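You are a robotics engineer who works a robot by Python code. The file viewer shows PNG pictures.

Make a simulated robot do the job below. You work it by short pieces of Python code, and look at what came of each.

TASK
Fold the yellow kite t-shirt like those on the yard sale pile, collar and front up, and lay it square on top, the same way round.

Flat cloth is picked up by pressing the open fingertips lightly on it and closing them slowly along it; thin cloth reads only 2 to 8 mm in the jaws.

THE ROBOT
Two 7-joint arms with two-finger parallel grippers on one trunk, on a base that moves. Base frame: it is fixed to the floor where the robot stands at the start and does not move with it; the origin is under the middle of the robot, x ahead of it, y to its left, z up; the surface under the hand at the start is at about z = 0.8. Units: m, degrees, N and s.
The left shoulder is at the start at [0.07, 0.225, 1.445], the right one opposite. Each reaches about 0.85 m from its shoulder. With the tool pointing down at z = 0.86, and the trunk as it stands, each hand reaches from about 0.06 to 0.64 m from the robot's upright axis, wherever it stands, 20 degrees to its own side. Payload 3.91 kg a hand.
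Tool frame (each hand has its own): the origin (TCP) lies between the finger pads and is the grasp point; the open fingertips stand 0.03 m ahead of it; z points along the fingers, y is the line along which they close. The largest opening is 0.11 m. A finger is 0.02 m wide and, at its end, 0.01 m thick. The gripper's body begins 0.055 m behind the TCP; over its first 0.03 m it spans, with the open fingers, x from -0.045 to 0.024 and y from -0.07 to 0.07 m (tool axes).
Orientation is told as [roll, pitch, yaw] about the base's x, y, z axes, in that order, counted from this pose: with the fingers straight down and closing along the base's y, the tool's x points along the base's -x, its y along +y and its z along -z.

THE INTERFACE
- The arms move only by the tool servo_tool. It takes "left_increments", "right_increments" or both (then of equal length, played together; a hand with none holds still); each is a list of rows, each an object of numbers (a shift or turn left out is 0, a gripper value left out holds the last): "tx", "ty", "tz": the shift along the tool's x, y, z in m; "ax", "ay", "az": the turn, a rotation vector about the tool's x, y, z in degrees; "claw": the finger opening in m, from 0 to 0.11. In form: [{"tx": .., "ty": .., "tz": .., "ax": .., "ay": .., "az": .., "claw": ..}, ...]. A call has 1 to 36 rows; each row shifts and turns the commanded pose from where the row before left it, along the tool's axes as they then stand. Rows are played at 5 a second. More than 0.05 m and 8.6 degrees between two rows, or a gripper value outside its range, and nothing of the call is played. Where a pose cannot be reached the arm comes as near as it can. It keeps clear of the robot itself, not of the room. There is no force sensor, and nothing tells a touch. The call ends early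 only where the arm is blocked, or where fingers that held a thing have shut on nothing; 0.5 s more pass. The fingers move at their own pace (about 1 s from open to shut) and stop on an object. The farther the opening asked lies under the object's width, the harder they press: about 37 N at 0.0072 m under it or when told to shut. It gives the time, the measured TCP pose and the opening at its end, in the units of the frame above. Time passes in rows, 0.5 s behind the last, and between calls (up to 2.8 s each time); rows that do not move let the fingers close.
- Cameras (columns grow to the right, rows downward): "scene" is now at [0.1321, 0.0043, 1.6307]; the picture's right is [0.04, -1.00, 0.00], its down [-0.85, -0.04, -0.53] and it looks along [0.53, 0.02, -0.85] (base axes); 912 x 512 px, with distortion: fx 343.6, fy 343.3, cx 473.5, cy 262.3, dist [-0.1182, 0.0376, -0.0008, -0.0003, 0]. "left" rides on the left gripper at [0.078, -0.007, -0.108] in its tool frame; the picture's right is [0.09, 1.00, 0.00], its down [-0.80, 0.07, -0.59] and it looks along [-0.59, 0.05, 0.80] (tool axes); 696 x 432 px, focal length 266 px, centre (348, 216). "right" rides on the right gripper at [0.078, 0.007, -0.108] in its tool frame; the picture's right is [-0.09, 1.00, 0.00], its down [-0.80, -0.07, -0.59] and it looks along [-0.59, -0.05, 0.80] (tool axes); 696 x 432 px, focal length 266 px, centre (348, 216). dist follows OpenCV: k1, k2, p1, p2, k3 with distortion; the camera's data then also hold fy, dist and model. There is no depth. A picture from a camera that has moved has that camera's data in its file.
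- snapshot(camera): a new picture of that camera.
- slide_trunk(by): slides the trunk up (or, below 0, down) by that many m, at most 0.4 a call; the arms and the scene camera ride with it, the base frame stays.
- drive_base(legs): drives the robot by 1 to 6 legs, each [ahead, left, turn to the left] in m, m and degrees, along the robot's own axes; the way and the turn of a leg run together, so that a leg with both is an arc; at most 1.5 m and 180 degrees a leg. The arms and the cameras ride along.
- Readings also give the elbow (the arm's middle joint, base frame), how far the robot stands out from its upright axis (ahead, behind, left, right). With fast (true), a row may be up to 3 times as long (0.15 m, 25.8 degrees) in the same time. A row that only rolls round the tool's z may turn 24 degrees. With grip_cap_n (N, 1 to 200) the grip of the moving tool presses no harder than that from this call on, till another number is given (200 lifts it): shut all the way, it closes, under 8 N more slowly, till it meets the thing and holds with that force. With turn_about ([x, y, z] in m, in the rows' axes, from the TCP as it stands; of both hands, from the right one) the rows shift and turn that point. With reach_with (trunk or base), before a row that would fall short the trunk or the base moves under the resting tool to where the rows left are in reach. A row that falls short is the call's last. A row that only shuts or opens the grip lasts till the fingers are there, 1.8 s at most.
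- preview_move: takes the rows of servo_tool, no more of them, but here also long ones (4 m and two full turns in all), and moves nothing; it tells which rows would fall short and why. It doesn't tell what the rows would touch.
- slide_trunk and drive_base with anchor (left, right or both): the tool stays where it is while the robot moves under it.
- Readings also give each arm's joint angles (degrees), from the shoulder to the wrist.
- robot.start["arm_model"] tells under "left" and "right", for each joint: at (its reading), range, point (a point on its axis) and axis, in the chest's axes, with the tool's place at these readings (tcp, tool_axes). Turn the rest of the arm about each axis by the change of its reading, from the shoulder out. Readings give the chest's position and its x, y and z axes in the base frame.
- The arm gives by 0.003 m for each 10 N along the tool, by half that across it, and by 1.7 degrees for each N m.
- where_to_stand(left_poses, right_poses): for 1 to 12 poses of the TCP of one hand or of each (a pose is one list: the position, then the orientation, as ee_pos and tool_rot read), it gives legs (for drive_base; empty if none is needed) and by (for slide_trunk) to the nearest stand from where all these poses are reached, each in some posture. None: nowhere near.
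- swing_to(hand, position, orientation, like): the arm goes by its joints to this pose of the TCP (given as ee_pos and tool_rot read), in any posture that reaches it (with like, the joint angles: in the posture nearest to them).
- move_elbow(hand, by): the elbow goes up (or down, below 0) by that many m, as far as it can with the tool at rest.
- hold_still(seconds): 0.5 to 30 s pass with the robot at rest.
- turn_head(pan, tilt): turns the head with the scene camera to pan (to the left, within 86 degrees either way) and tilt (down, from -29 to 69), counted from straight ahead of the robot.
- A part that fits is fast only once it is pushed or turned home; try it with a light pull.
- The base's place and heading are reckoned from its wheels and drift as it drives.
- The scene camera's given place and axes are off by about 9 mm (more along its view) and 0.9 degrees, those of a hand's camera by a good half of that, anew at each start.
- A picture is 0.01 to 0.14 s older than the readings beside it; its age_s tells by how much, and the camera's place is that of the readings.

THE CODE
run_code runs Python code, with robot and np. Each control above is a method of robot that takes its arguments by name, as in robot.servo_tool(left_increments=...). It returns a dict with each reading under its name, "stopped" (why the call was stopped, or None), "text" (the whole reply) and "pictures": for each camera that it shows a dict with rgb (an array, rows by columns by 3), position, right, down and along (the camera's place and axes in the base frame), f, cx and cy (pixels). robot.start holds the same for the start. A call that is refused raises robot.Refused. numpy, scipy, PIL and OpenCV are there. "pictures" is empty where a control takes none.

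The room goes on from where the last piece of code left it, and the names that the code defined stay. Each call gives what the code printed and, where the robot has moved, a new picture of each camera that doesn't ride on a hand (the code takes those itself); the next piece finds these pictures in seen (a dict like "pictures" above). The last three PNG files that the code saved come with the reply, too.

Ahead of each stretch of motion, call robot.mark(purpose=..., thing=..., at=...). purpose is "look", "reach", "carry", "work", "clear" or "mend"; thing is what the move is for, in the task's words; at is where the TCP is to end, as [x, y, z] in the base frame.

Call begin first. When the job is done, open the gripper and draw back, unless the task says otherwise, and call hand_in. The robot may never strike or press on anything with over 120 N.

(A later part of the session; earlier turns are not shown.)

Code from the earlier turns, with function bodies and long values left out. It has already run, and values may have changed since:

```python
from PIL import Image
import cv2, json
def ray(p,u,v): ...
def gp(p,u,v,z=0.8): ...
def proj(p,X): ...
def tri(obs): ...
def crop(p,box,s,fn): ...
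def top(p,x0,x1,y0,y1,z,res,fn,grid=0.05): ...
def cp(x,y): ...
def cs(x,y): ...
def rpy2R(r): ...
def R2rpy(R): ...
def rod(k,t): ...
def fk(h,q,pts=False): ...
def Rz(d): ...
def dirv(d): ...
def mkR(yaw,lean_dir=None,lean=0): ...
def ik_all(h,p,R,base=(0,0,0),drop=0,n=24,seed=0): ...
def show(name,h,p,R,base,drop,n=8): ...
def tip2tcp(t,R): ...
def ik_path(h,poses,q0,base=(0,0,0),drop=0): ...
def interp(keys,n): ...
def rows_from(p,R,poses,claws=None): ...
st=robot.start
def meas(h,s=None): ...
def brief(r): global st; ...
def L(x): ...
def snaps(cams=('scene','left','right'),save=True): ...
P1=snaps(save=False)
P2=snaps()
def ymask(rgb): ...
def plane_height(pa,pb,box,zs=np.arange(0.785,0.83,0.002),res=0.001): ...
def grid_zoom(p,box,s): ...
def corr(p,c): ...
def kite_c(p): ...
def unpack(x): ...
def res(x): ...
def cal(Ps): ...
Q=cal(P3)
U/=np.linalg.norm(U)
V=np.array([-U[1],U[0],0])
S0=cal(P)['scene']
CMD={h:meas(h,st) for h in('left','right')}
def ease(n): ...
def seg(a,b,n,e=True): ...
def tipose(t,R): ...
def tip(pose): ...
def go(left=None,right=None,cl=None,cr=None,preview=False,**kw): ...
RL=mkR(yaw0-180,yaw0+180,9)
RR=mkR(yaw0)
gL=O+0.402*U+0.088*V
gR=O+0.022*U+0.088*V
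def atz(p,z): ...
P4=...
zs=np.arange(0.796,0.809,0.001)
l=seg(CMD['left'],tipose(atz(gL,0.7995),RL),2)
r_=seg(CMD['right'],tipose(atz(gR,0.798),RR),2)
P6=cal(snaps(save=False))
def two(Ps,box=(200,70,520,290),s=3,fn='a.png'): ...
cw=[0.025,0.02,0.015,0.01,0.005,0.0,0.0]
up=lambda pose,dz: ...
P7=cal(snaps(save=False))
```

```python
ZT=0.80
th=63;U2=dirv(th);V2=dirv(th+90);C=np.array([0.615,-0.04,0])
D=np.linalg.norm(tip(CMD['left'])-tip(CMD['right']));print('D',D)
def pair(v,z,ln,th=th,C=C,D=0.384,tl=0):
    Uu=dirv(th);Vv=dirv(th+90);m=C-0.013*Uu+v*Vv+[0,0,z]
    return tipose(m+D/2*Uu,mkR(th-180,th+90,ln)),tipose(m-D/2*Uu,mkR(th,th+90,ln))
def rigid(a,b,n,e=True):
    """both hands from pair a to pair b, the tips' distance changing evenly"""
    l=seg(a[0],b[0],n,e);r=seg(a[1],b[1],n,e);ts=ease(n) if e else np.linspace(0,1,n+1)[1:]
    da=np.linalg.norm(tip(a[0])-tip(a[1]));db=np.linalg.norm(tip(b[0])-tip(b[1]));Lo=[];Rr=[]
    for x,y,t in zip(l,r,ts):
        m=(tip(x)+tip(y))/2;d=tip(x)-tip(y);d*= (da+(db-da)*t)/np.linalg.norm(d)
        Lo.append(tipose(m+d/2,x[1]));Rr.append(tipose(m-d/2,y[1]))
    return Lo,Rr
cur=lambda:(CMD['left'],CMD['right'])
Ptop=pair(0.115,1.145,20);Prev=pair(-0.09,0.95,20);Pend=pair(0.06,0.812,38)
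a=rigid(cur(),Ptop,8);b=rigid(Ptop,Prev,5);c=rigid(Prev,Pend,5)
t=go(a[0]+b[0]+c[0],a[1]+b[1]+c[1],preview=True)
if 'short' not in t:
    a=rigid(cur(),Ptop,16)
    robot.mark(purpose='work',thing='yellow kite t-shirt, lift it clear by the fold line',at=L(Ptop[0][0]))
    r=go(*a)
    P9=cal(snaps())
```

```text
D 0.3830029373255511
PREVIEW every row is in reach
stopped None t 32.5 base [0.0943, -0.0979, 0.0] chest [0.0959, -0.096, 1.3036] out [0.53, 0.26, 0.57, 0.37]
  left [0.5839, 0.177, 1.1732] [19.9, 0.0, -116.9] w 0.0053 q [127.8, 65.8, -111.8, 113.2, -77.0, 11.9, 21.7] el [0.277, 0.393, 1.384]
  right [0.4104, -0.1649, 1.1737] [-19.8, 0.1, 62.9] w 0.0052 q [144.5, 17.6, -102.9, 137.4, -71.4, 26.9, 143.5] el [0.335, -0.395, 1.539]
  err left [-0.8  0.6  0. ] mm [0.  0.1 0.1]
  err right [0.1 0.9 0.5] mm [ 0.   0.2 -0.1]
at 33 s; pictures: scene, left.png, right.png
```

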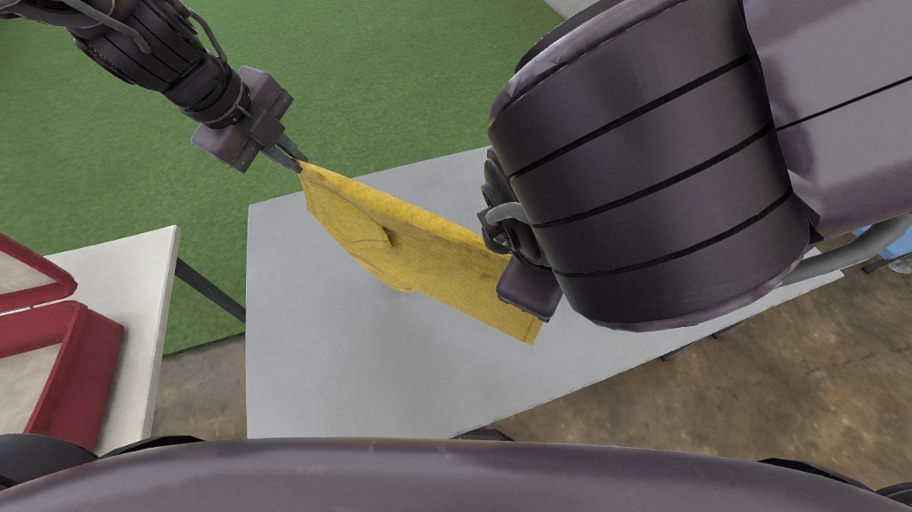

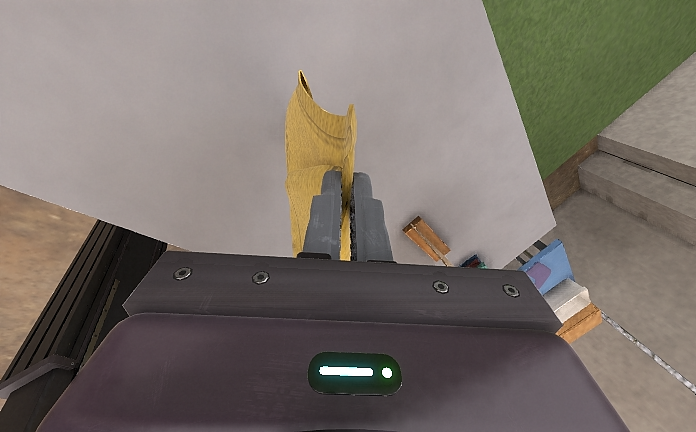

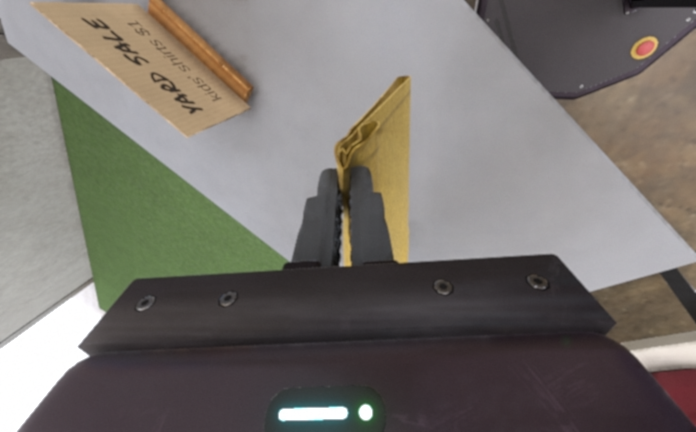

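```python
crop(P9['scene'],(280,140,580,360),4,'a.png')
def on_plane(p,u,v,p0,n):
    d=ray(p,u,v)[0];return p['position']+d*((p0-p['position'])@n)/(d@n)
def loc(X,C=None,th_=None):
    C_=C if C is not None else globals()['C'];t=th_ or th
    return np.array([(X-C_)@dirv(t),(X-C_)@dirv(t+90),X[2]])
p0=C+0.11*V2
for nm,uv in dict(sl=(412,292),sl2=(392,289),hem=(531,345),f1=(391,247),f1b=(384,227)).items(): print(nm,loc(on_plane(P9['scene'],*uv,p0,V2)))
print(loc(tri([(P9['scene'],531,345),(P9['right'],410,77)])[0]))
```

```text
sl [0.0331 0.11   0.867 ]
sl2 [0.0933 0.11   0.8225]
hem [-0.2196  0.11    0.9105]
f1 [0.0489 0.11   1.0148]
f1b [0.0492 0.11   1.0683]
[-0.2196  0.1118  0.9152]
at 33 s; pictures: a.png
```

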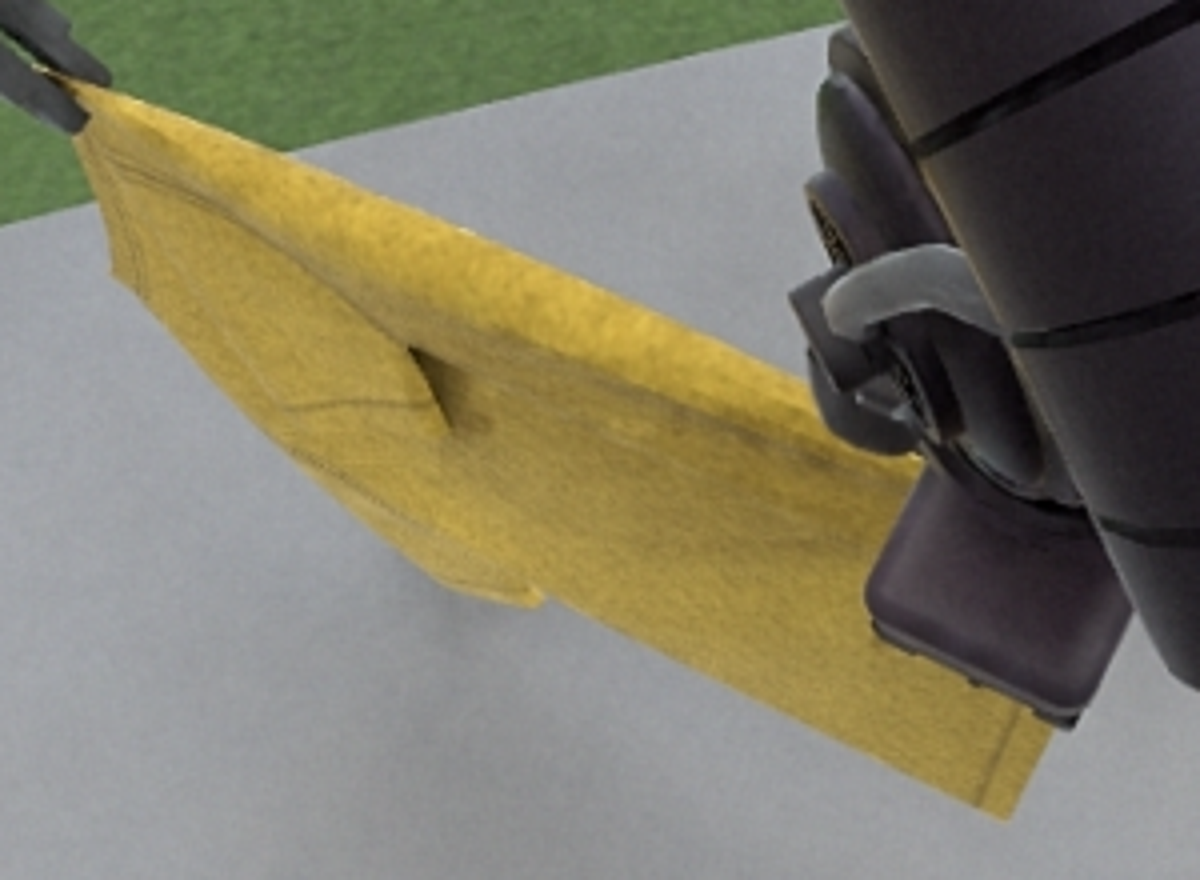

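```python
def vz_path(keys,n,e=True):
    """keys: rows of (v,z,lean); smooth curve through them, n rows"""
    from scipy.interpolate import PchipInterpolator
    k=np.array(keys,float);s=np.r_[0,np.cumsum(np.linalg.norm(np.diff(k[:,:2],axis=0),axis=1))];s/=s[-1]
    f=PchipInterpolator(s,k);ts=ease(n) if e else np.linspace(0,1,n+1)[1:]
    return f(np.minimum(ts,1))
def pairs(vz,**kw):
    ps=[pair(*x,**kw) for x in vz];return [p[0] for p in ps],[p[1] for p in ps]
vz=vz_path([(0.115,1.145,20),(0.08,1.12,20),(0.0,1.045,20),(-0.095,0.952,20)],18)
robot.mark(purpose='work',thing='yellow kite t-shirt, lay its right side face down',at=L(pair(*vz[-1])[0][0]))
r=go(*pairs(vz))
P10=cal(snaps())
```

```text
stopped None t 37.5 base [0.0943, -0.0979, 0.0] chest [0.0982, -0.0974, 1.3033] out [0.72, 0.26, 0.42, 0.43]
  left [0.771, 0.0808, 0.981] [20.1, 0.2, -117.0] w 0.0053 q [95.7, 26.0, -117.7, 63.5, -49.2, 10.2, 16.5] el [0.438, 0.243, 1.322]
  right [0.5977, -0.2608, 0.9802] [-19.9, 0.1, 62.8] w 0.0052 q [107.7, 28.4, -125.9, 106.1, -63.9, -12.0, 102.2] el [0.424, -0.451, 1.375]
  err left [-0.8 -0.2  0.8] mm [ 0.1 -0.2 -0. ]
  err right [0.3 0.3 0. ] mm [-0.   0.1 -0.2]
at 38 s; pictures: scene, left.png, right.png
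```

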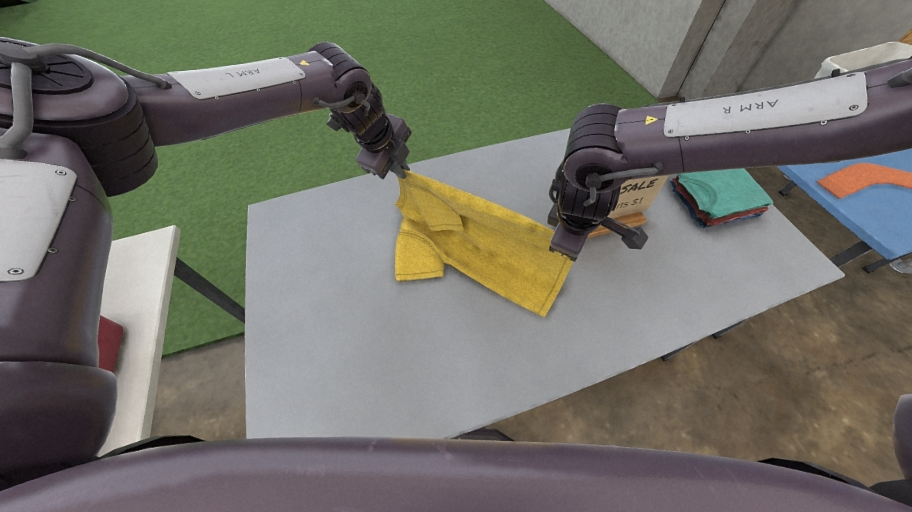

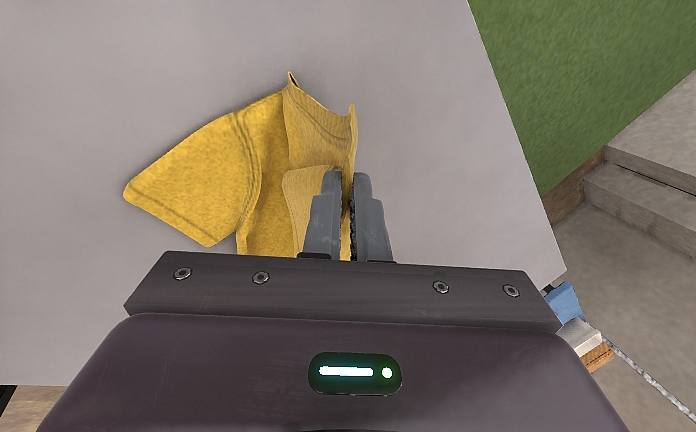

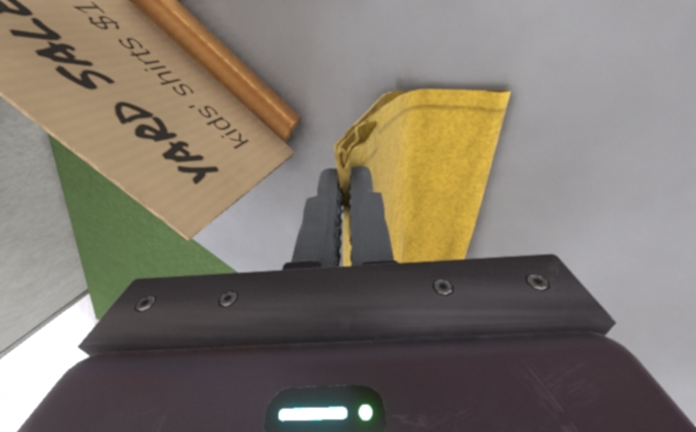

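```python
def topl(p,u0,u1,v0,v1,z,res,fn=None,C_=None,th_=None,grid=0.05):
    """top view in the strip's axes: u grows to the left, v grows downward"""
    C_=C if C_ is None else C_;t=th if th_ is None else th_
    us=np.arange(u1,u0,-res);vs=np.arange(v0,v1,res)
    Vv,Uu=np.meshgrid(vs,us,indexing='ij')
    X=C_+Uu[...,None]*dirv(t)+Vv[...,None]*dirv(t+90);X[...,2]=z
    uv=proj(p,X).astype(np.float32);im=cv2.remap(p['rgb'],uv[...,0],uv[...,1],cv2.INTER_CUBIC)
    if grid:
        ov=im.copy()
        gu=np.arange(np.ceil(u0/grid)*grid,u1,grid);gv=np.arange(np.ceil(v0/grid)*grid,v1,grid)
        for u in gu: c=int(round((u1-u)/res));cv2.line(ov,(c,0),(c,im.shape[0]),(0,0,255),1)
        for v in gv: r=int(round((v-v0)/res));cv2.line(ov,(0,r),(im.shape[1],r),(0,0,255),1)
        im=cv2.addWeighted(im,.75,ov,.25,0)
        for u in gu: cv2.putText(im,f'{u:.2f}',(int((u1-u)/res)+2,12),0,.4,(0,0,0),1)
        for v in gv: cv2.putText(im,f'{v:.2f}',(2,int((v-v0)/res)-2),0,.4,(0,0,0),1)
    if fn: Image.fromarray(im).save(fn)
    return im
topl(P10['scene'],-0.3,0.3,-0.25,0.15,0.803,0.0005,'a.png')
print('hem corner',loc(gp(P10['right'],511,91.5,0.802)),loc(gp(P10['scene'],545,317.5,0.802)),'edge',loc(gp(P10['right'],468,257,0.802)))
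print('armpit',loc(gp(P10['left'],236,232,0.802)),'cuff',loc(gp(P10['left'],123,196,0.802)),loc(gp(P10['left'],208,247,0.802)),'sh',loc(gp(P10['left'],238,111,0.802)))
two(P10,(200,50,530,270),3,'b.png')
```

```text
hem corner [-0.2186 -0.0024  0.802 ] [-0.2207 -0.0011  0.802 ] edge [-0.025  -0.0058  0.802 ]
armpit [ 0.0383 -0.0158  0.802 ] cuff [0.1032 0.0777 0.802 ] [0.0215 0.019  0.802 ] sh [ 0.1823 -0.0394  0.802 ]
at 38 s; pictures: a.png, b.png
```

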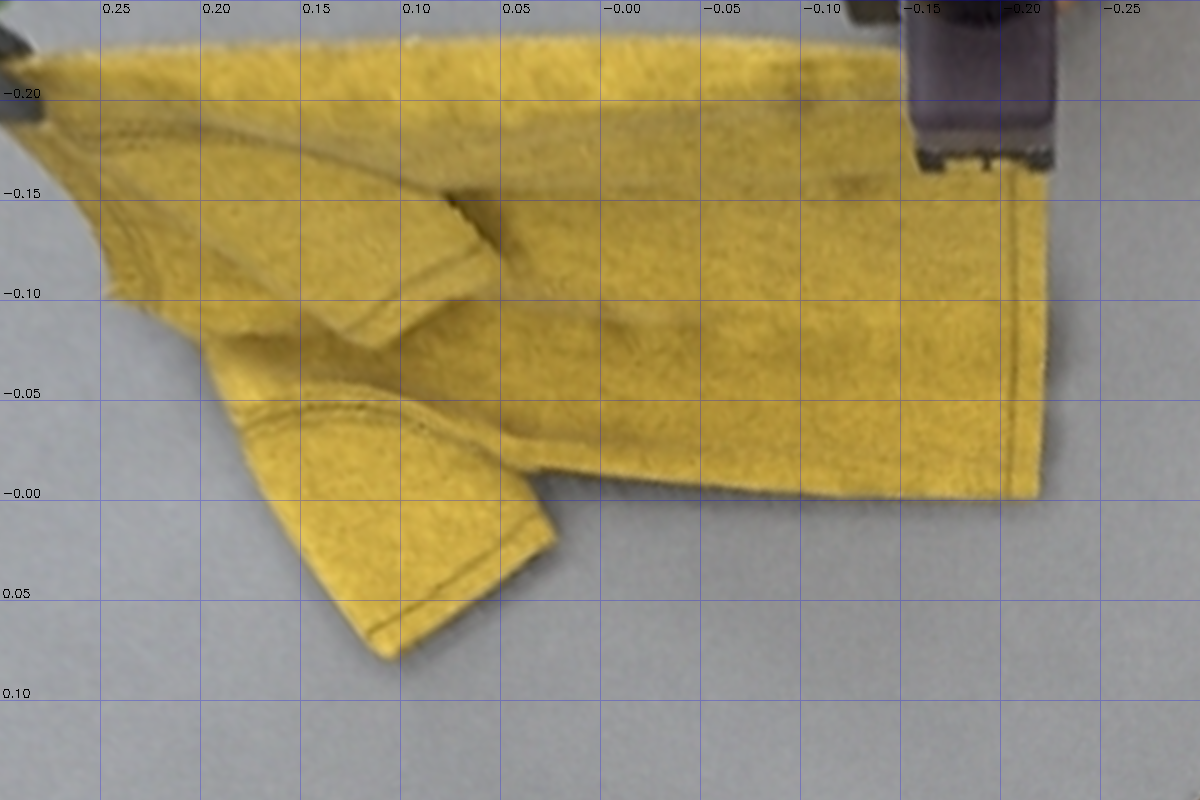

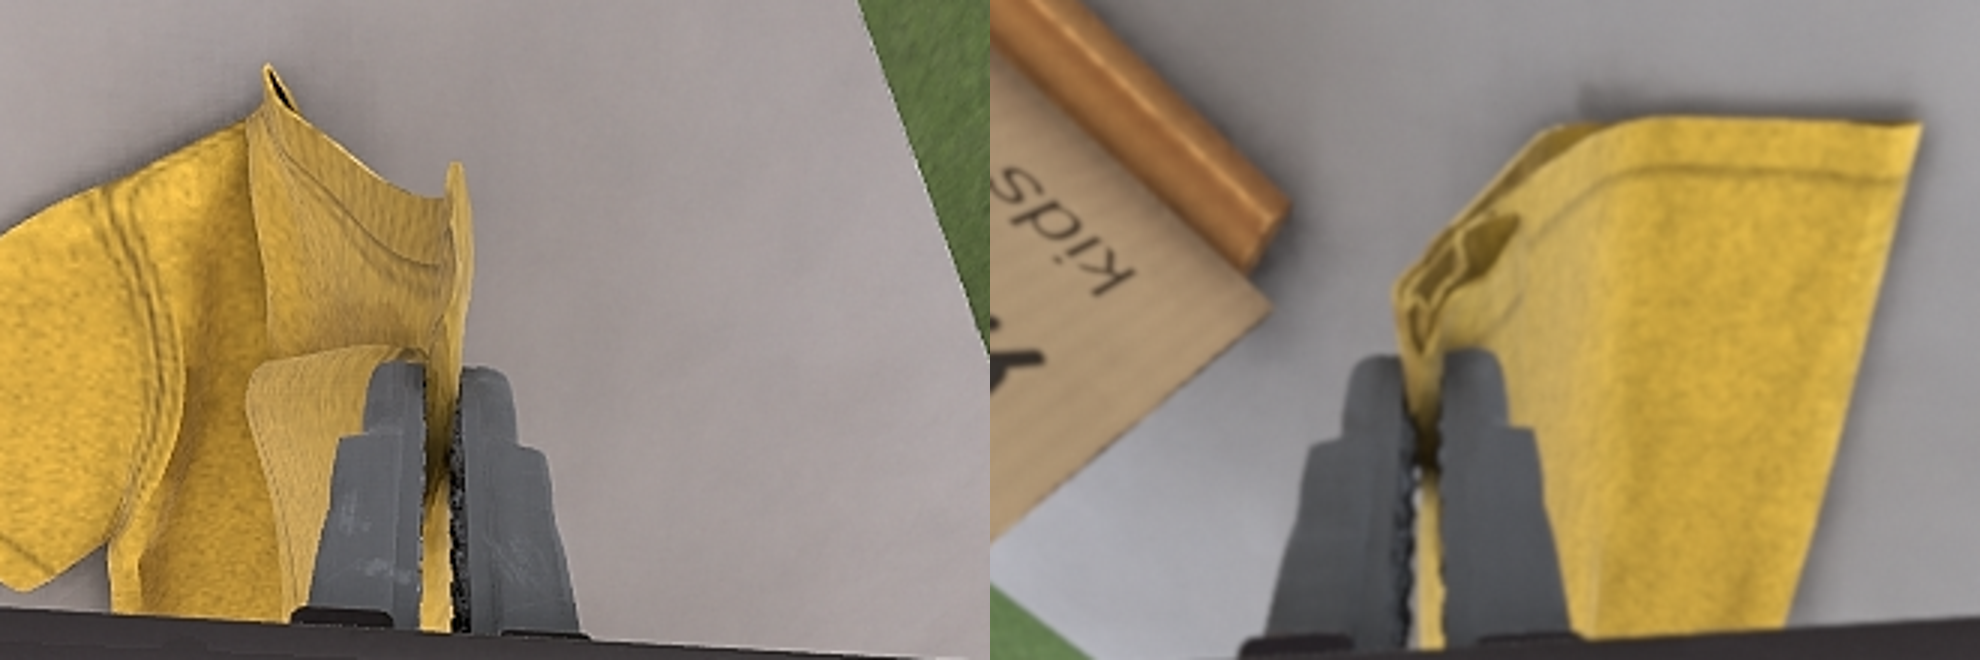

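```python
def pair2(v,z,ln,sk):
    l,r=pair(v,z,ln)
    return (l[0]-sk*V2,l[1]),(r[0]+sk*V2,r[1])
keys=[(-0.095,0.952,20,0),(-0.06,0.941,23,0.002),(-0.025,0.913,28,0.004),(0.005,0.878,34,0.006),(0.04,0.84,41,0.007),(0.068,0.817,45,0.007)]
vz=vz_path(keys,22)
ps=[pair2(*x) for x in vz];l=[p[0] for p in ps];r_=[p[1] for p in ps]
print(vz.round(3))
t=go(l,r_,preview=True)
if 'short' not in t:
    robot.mark(purpose='work',thing='yellow kite t-shirt, fold both sides under',at=L(l[-1][0]))
    k=15
    r=go(l[:k],r_[:k])
    P11=cal(snaps(save=False));two(P11,(150,30,550,290),2,'b.png');crop(P11['scene'],(340,170,620,370),4,'a.png')
```

```text
[[-0.091  0.951 20.269  0.   ]
 [-0.085  0.95  20.677  0.001]
 [-0.079  0.948 21.23   0.001]
 [-0.071  0.945 21.936  0.001]
 [-0.062  0.942 22.799  0.002]
 [-0.053  0.937 23.837  0.002]
 [-0.044  0.93  25.078  0.003]
 [-0.034  0.922 26.486  0.003]
 [-0.025  0.913 28.003  0.004]
 [-0.016  0.904 29.624  0.005]
 [-0.008  0.893 31.35   0.005]
 [ 0.001  0.883 33.112  0.006]
 [ 0.009  0.873 34.859  0.006]
 [ 0.018  0.864 36.625  0.007]
 [ 0.026  0.855 38.326  0.007]
 [ 0.034  0.846 39.874  0.007]
 [ 0.041  0.839 41.206  0.007]
 [ 0.048  0.832 42.333  0.007]
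 [ 0.055  0.827 43.276  0.007]
 [ 0.06   0.823 44.036  0.007]
 [ 0.065  0.819 44.611  0.007]
 [ 0.068  0.817 45.     0.007]]
PREVIEW right hand would fall short: row 21, 22 (row 21: the arm would meet the robot's body; short by 0.005 m and 1.0 degrees; another posture of the arm reaches the last pose; with reach_with the robot looks for a place from which the rows are in reach)
at 38 s; pictures: scene
```

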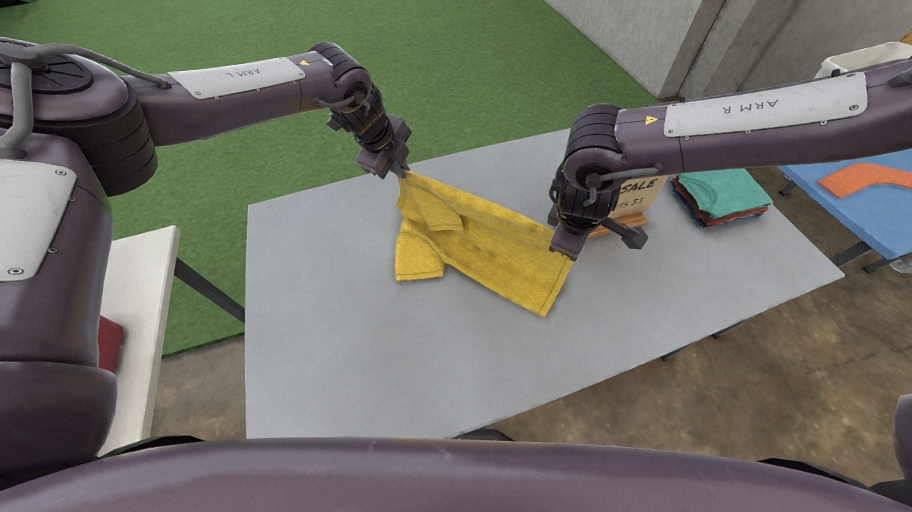

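```python
for ln in (40,36,33,30):
  for back in ((0.03,0.03),(0.04,0.05)):
    keys=[(-0.095,0.952,20,0),(-0.06,0.941,22,0.002),(-0.025,0.913,25,0.004),(0.005,0.878,(25+ln)/2,0.006),(0.04,0.84,ln-1,0.007),(0.068,0.815,ln,0.007)]
    vz=vz_path(keys,10)
    ps=[pair2(*x) for x in vz]+[pair2(0.068+back[0]*k,0.815+back[1]*k,ln,0.007) for k in(0.5,1)]+[pair2(0.068+back[0],0.92,10,0.007)]
    print(ln,back,end=' ');go([p[0] for p in ps],[p[1] for p in ps],preview=True)
```

```text
40 (0.03, 0.03) PREVIEW right hand would fall short: row 12 (row 12: the arm would meet the robot's body; short by 0.013 m and 0.0 degrees; another posture of the arm reaches the last pose; with reach_with the robot looks for a place from which the rows are in reach)
40 (0.04, 0.05) PREVIEW right hand would fall short: row 12 (row 12: the arm would meet the robot's body; short by 0.032 m and 0.0 degrees; another posture of the arm reaches the last pose; with reach_with the robot looks for a place from which the rows are in reach)
36 (0.03, 0.03) PREVIEW every row is in reach
36 (0.04, 0.05) PREVIEW every row is in reach
33 (0.03, 0.03) PREVIEW every row is in reach
33 (0.04, 0.05) PREVIEW every row is in reach
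30 (0.03, 0.03) PREVIEW every row is in reach
30 (0.04, 0.05) PREVIEW every row is in reach
at 38 s; pictures: scene
```

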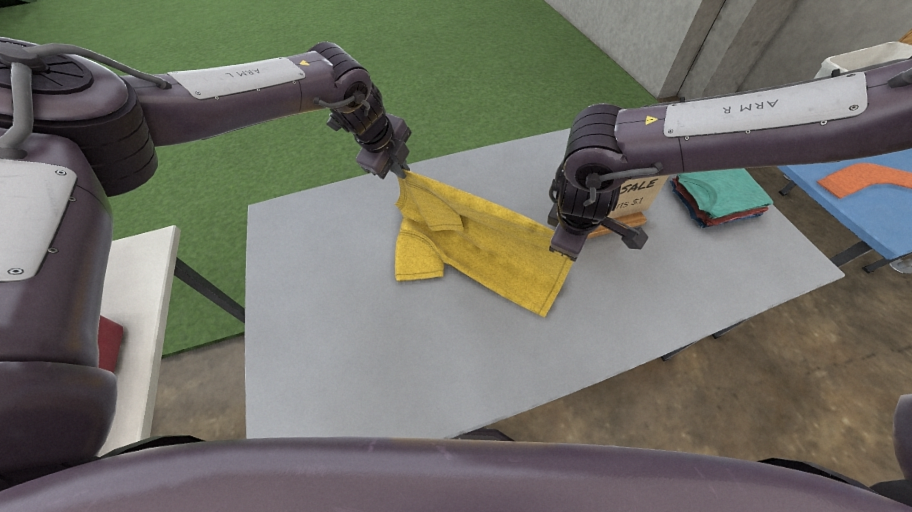

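```python
def pair3(v,z,ll,lr,sk): return pair2(v,z,ll,sk)[0],pair2(v,z,lr,sk)[1]
keys=[(-0.095,0.952,20,20,0),(-0.06,0.941,23,23,0.002),(-0.025,0.913,28,27,0.004),(0.005,0.878,34,32,0.006),(0.04,0.84,41,36,0.007),(0.068,0.816,45,37,0.007)]
vz=vz_path(keys,22)
ps=[pair3(*x) for x in vz];l=[p[0] for p in ps];r_=[p[1] for p in ps]
t=go(l,r_,preview=True)
if 'short' not in t:
    robot.mark(purpose='work',thing='yellow kite t-shirt, fold both sides under',at=L(l[-1][0]))
    k=15
    r=go(l[:k],r_[:k])
    P11=cal(snaps(save=False));two(P11,(150,30,550,290),2,'b.png');crop(P11['scene'],(340,170,620,370),4,'a.png')
```

```text
PREVIEW every row is in reach
stopped None t 42.3 base [0.0943, -0.0979, 0.0] chest [0.097, -0.096, 1.3038] out [0.6, 0.26, 0.54, 0.3]
  left [0.6627, 0.1374, 0.8778] [38.6, 0.1, -117.1] w 0.0053 q [82.6, 54.2, -123.6, 93.5, -11.7, -12.3, 4.4] el [0.347, 0.361, 1.269]
  right [0.4773, -0.1991, 0.8796] [-34.7, -0.2, 63.3] w 0.0052 q [88.4, 2.6, -132.0, 110.4, -78.3, -39.8, 143.3] el [0.462, -0.321, 1.282]
  err left [0.2 0.7 0. ] mm [-0.  -0.2 -0.1]
  err right [-0.1  0.8  0.7] mm [0.2 0.  0.3]
at 42 s; pictures: scene, b.png, a.png
```

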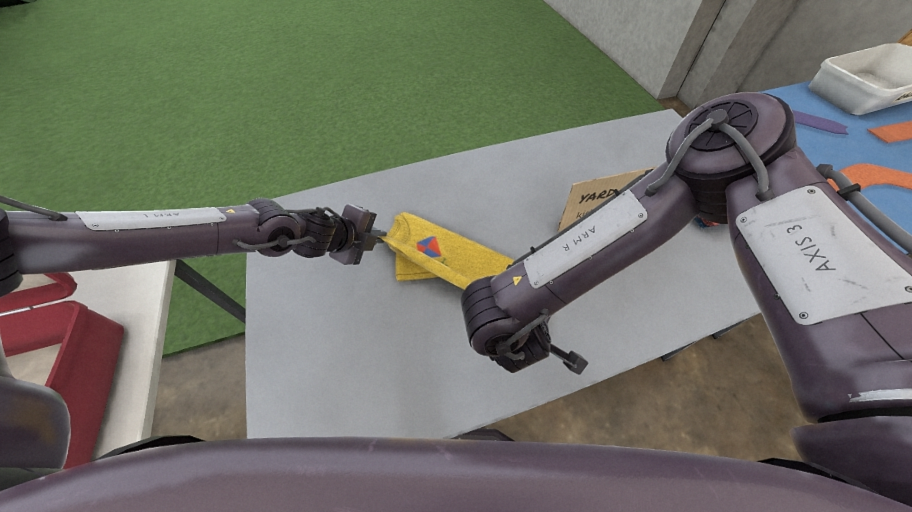

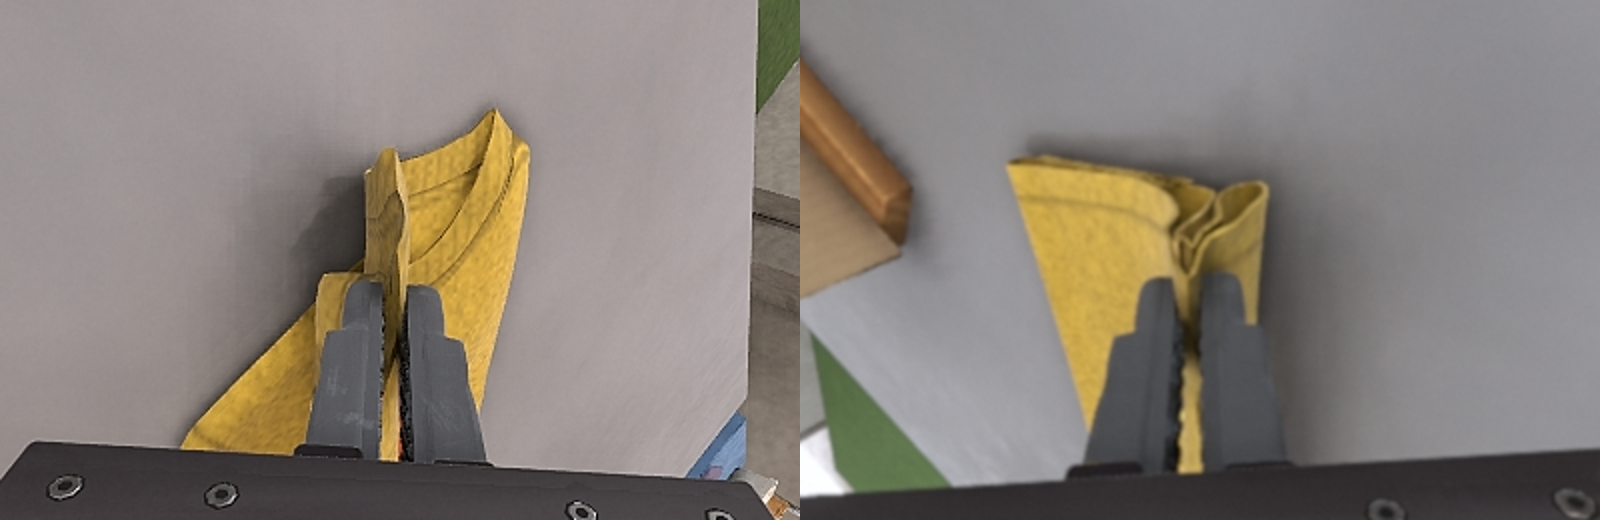

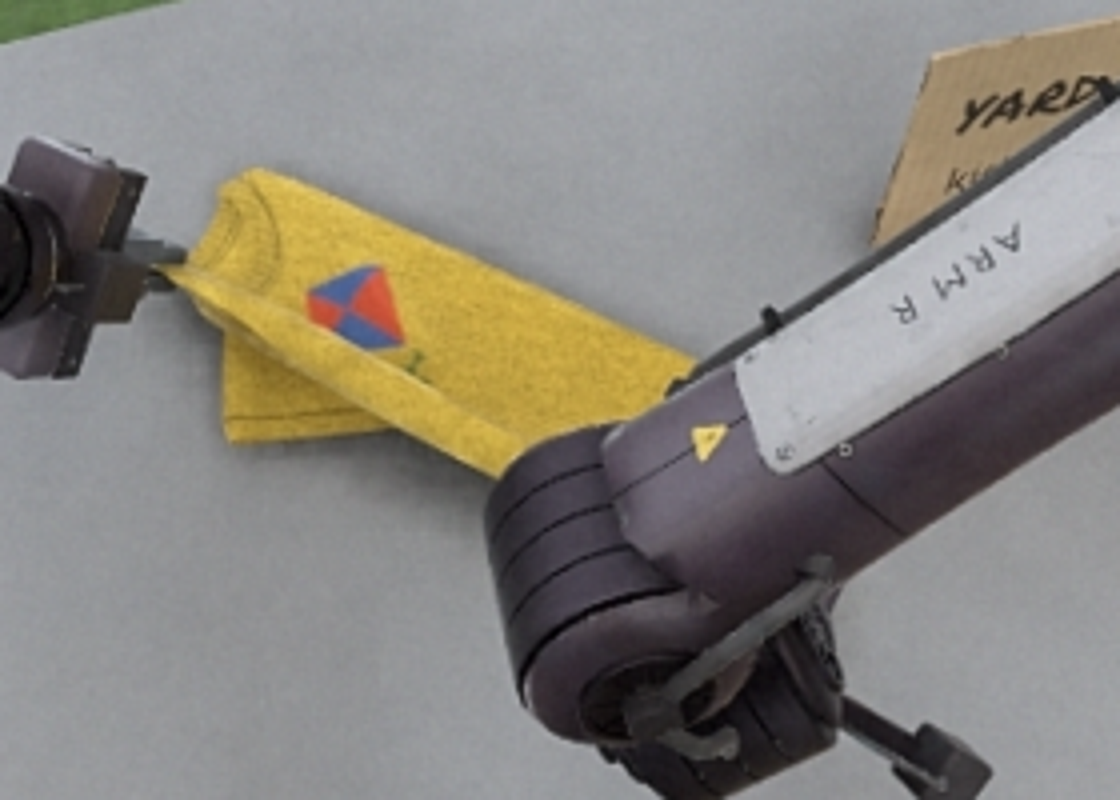

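```python
print('crease2 hem',loc(gp(P11['right'],253.5,111,0.806)),loc(gp(P11['right'],293,240,0.806)),'flap1',loc(gp(P11['right'],383,123,0.804)))
print('crease2 sh',loc(gp(P11['left'],414,105,0.806)),loc(gp(P11['left'],391,230,0.806)),'collar',loc(gp(P11['left'],398,84,0.81)))
print('scene',[loc(gp(P11['scene'],340+x/4,170+y/4,0.807)) for x,y in((255,168),(450,252),(695,358))],'cuff',loc(gp(P11['scene'],340+228/4,170+441/4,0.803)))
r=go(l[k:],r_[k:])
P12=cal(snaps(save=False));two(P12,(150,30,550,290),2,'b.png');topl(P12['scene'],-0.3,0.3,-0.15,0.15,0.807,0.0005,'a.png')
```

```text
crease2 hem [-0.2206 -0.1019  0.806 ] [-0.0674 -0.0982  0.806 ] flap1 [-0.2223  0.0288  0.804 ]
crease2 sh [ 0.2053 -0.0935  0.806 ] [ 0.0584 -0.1017  0.806 ] collar [ 0.2243 -0.0626  0.81  ]
scene [array([ 0.2061, -0.0888,  0.807 ]), array([ 0.0634, -0.0924,  0.807 ]), array([-0.0994, -0.0966,  0.807 ])] cuff [0.1063 0.0796 0.803 ]
stopped None t 44.2 base [0.0944, -0.0979, 0.0] chest [0.0964, -0.0954, 1.3036] out [0.56, 0.26, 0.55, 0.28]
  left [0.6228, 0.1579, 0.8378] [44.9, 0.0, -117.2] w 0.0053 q [71.4, 59.4, -123.5, 94.1, 5.4, -12.3, -5.8] el [0.3161, 0.377, 1.24]
  right [0.439, -0.1798, 0.84] [-36.8, 0.0, 62.9] w 0.0052 q [79.4, -7.1, -135.6, 103.9, -83.5, -42.5, 154.0] el [0.45, -0.271, 1.235]
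  err left [-0.2  1.1  0.6] mm [ 0.   0.1 -0.2]
  err right [-0.   0.6  0. ] mm [ 0.1  0.2 -0.1]
at 44 s; pictures: scene, b.png, a.png
```

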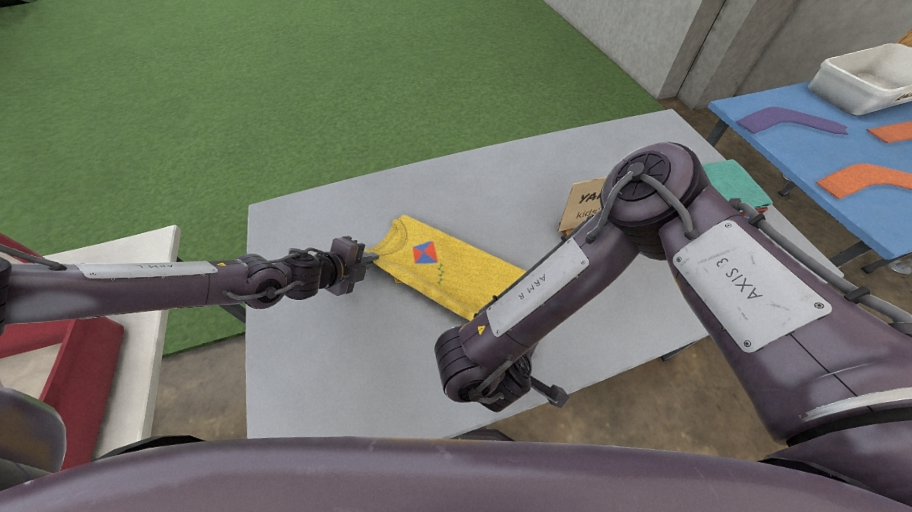

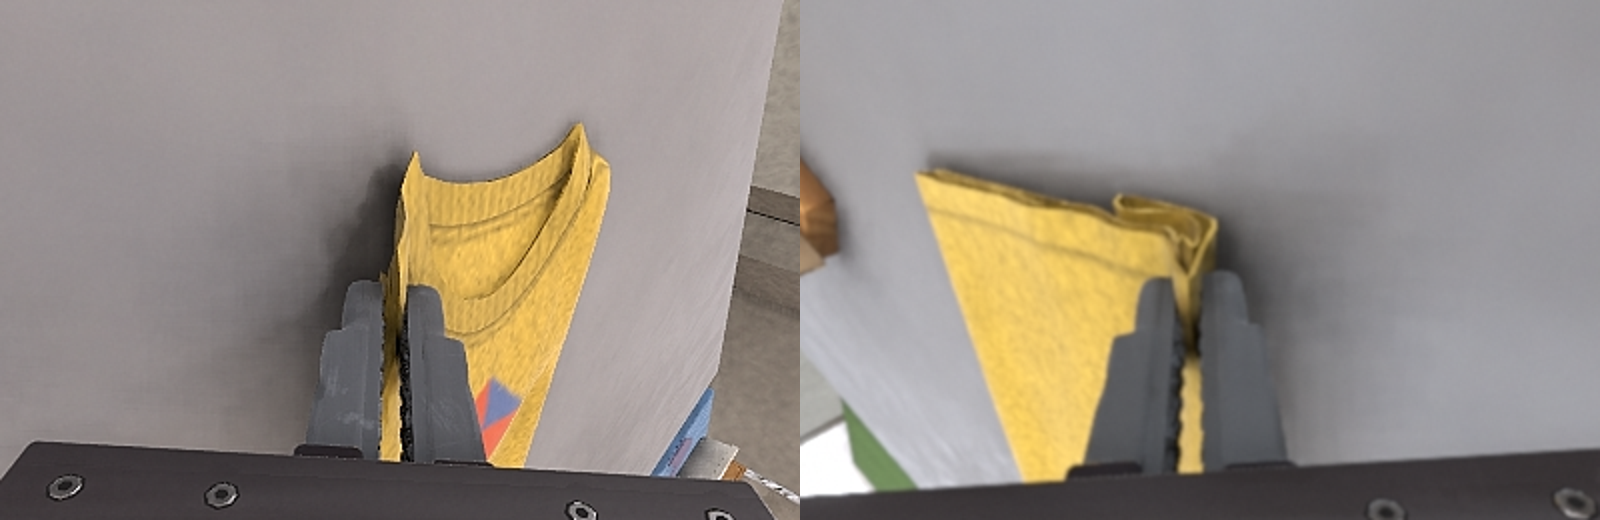

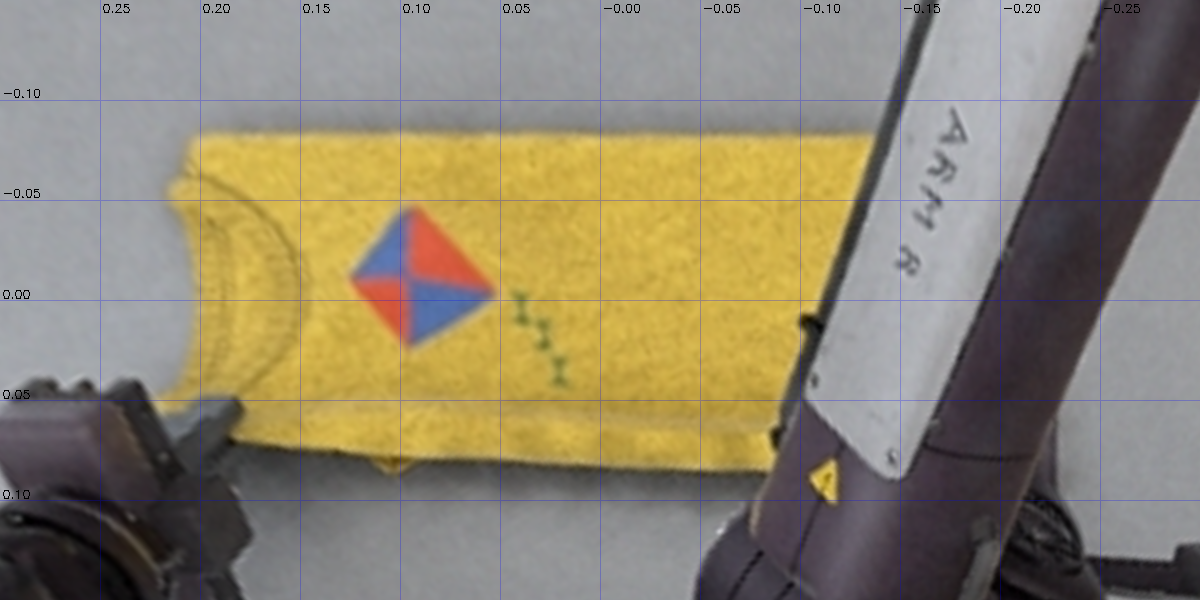

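```python
print('crease2 hem',loc(gp(P12['right'],208.5,116.5,0.806)),loc(gp(P12['right'],262,270,0.806)),'flap1',loc(gp(P12['right'],308,127,0.804)))
def along(pose,d,dy=0): return (pose[0]-d*pose[1][:,2]+np.array([0,0,dy]),pose[1])
l0,r0=cur()
ds=[(0.001,0.002),(0.003,0.004),(0.009,0.005),(0.017,0.005),(0.026,0.005),(0.035,0.006)]
l=[along(l0,*d) for d in ds];r_=[along(r0,*d) for d in ds]
eL,eR=pair3(0.105,0.90,30,22,0.0)
l+=seg(l[-1],eL,4);r_+=seg(r_[-1],eR,4)
cw=[0.016,0.024,0.028]+[0.028]*3+[0.035,0.045,0.055,0.06]
t=go(l,r_,preview=True)
if 'short' not in t:
    robot.mark(purpose='clear',thing='yellow kite t-shirt, let go of the left crease',at=L(l[-1][0]))
    r=go(l,r_,cw,cw)
    P13=cal(snaps(save=False));two(P13,(150,30,550,290),2,'b.png');topl(P13['scene'],-0.3,0.3,-0.15,0.15,0.807,0.0005,'a.png')
```

```text
crease2 hem [-0.2253 -0.0773  0.806 ] [-0.0251 -0.0965  0.806 ] flap1 [-0.229   0.0397  0.804 ]
PREVIEW every row is in reach
stopped None t 46.8 base [0.0943, -0.0979, 0.0] chest [0.0964, -0.0959, 1.3029] out [0.55, 0.26, 0.58, 0.29]
  left [0.5895, 0.1747, 0.9268] [30.2, 0.3, -117.1] w 0.0601 q [86.3, 70.8, -115.3, 110.1, -32.2, -14.6, 2.8] el [0.276, 0.405, 1.287]
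  right [0.4176, -0.1691, 0.9285] [-22.1, 0.0, 63.1] w 0.0596 q [100.6, 1.1, -126.7, 123.9, -72.3, -22.8, 148.4] el [0.459, -0.312, 1.347]
  err left [0.2 0.7 0.8] mm [ 0.2 -0.3 -0.1]
  err right [-0.8  0.8  0.7] mm [-0.  -0.1  0.1]
at 47 s; pictures: scene, b.png, a.png
```

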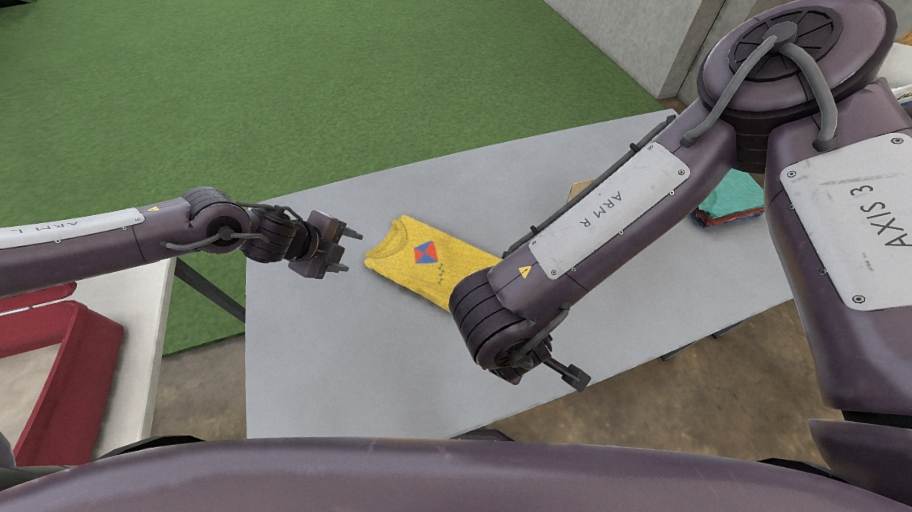

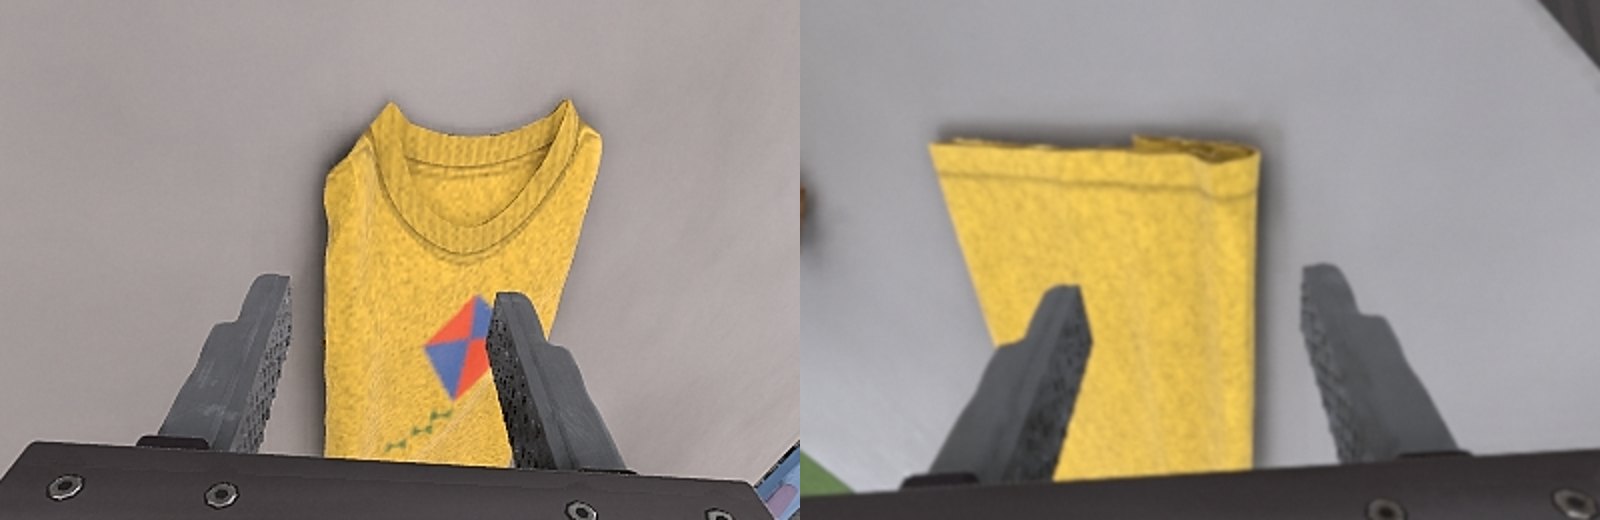

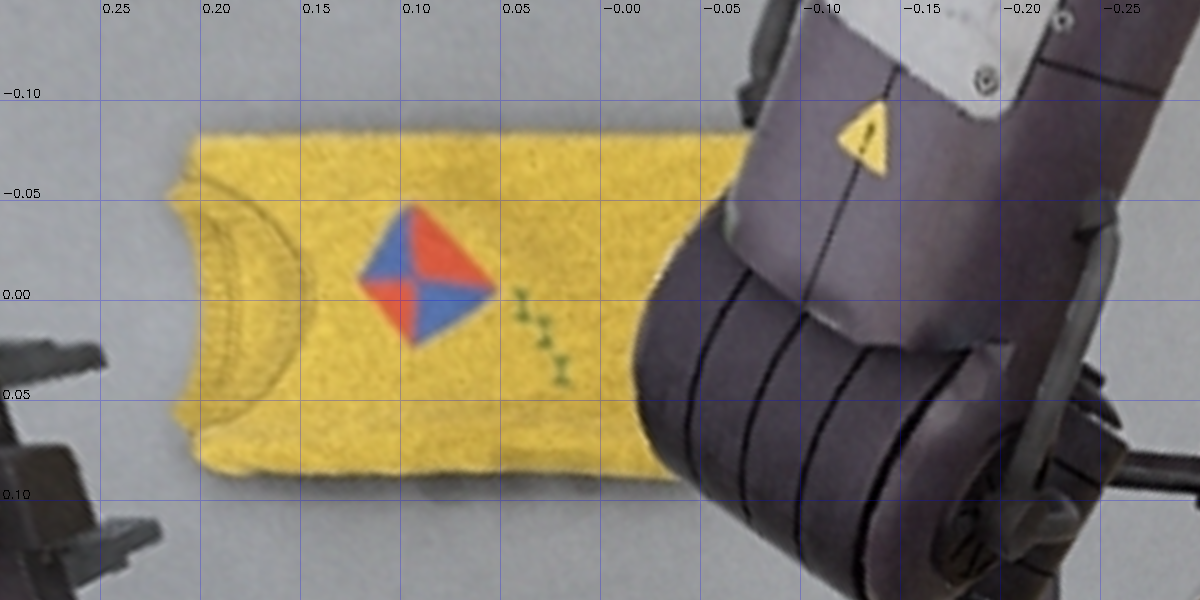

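```python
a_=topl(P13['left'],-0.05,0.27,-0.13,0.13,0.807,0.0005);b_=topl(P13['right'],-0.27,0.05,-0.13,0.13,0.807,0.0005)
Image.fromarray(np.hstack([a_,b_])).save('a.png')
Q1,Q2=cal(P1),cal(P2)
for u1,u2 in (((358,29),(356,34)),((409,29),(416,33)),((329,19),(320,19))):
    print('base',tri([(Q1['right'],*u1),(Q2['right'],*u2)]))
for z in (0.2,0.3):
    print(z,[(gp(P9['right'],*uv,z)[:2]-[0.0943,-0.0979]).round(3).tolist() for uv in((556,98),(580,97),(640,72),(696,33),(478,5),(490,30))])
Image.fromarray(grid_zoom(P9['right'],(450,0,696,130),4)).save('b.png')
print('feet',[gp(P10['scene'],*q,0.0) for q in [(665,361),(716,337)]],[gp(S0,*q,0.0) for q in [(663,348),(711,329)]],'blue corner',gp(S0,850,262,0.8))
Image.fromarray(grid_zoom(P10['scene'],(620,130,912,400),4)).save('c.png')
```

```text
base (array([0.2428, 0.0155, 1.0741]), [np.float64(0.0021788941093166666), np.float64(0.002178894109316671)])
base (array([ 0.1779,  0.2246, -0.0239]), [np.float64(0.0031074751115571526), np.float64(0.0031074751115571114)])
base (array([ 0.2508, -0.0117,  0.7277]), [np.float64(0.00038118775142204054), np.float64(0.000381187751422063)])
0.2 [[0.102, 0.244], [0.047, 0.27], [-0.086, 0.267], [-0.19, 0.225], [0.225, -0.111], [0.214, -0.034]]
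0.3 [[0.116, 0.211], [0.065, 0.234], [-0.055, 0.231], [-0.149, 0.193], [0.227, -0.112], [0.217, -0.042]]
feet [array([ 0.6571, -0.9429,  0.    ]), array([ 0.7732, -1.2268,  0.    ])] [array([ 0.6732, -0.9328,  0.    ]), array([ 0.778 , -1.2253,  0.    ])] blue corner [ 0.6915 -1.1553  0.8   ]
at 47 s; pictures: a.png, b.png, c.png
```

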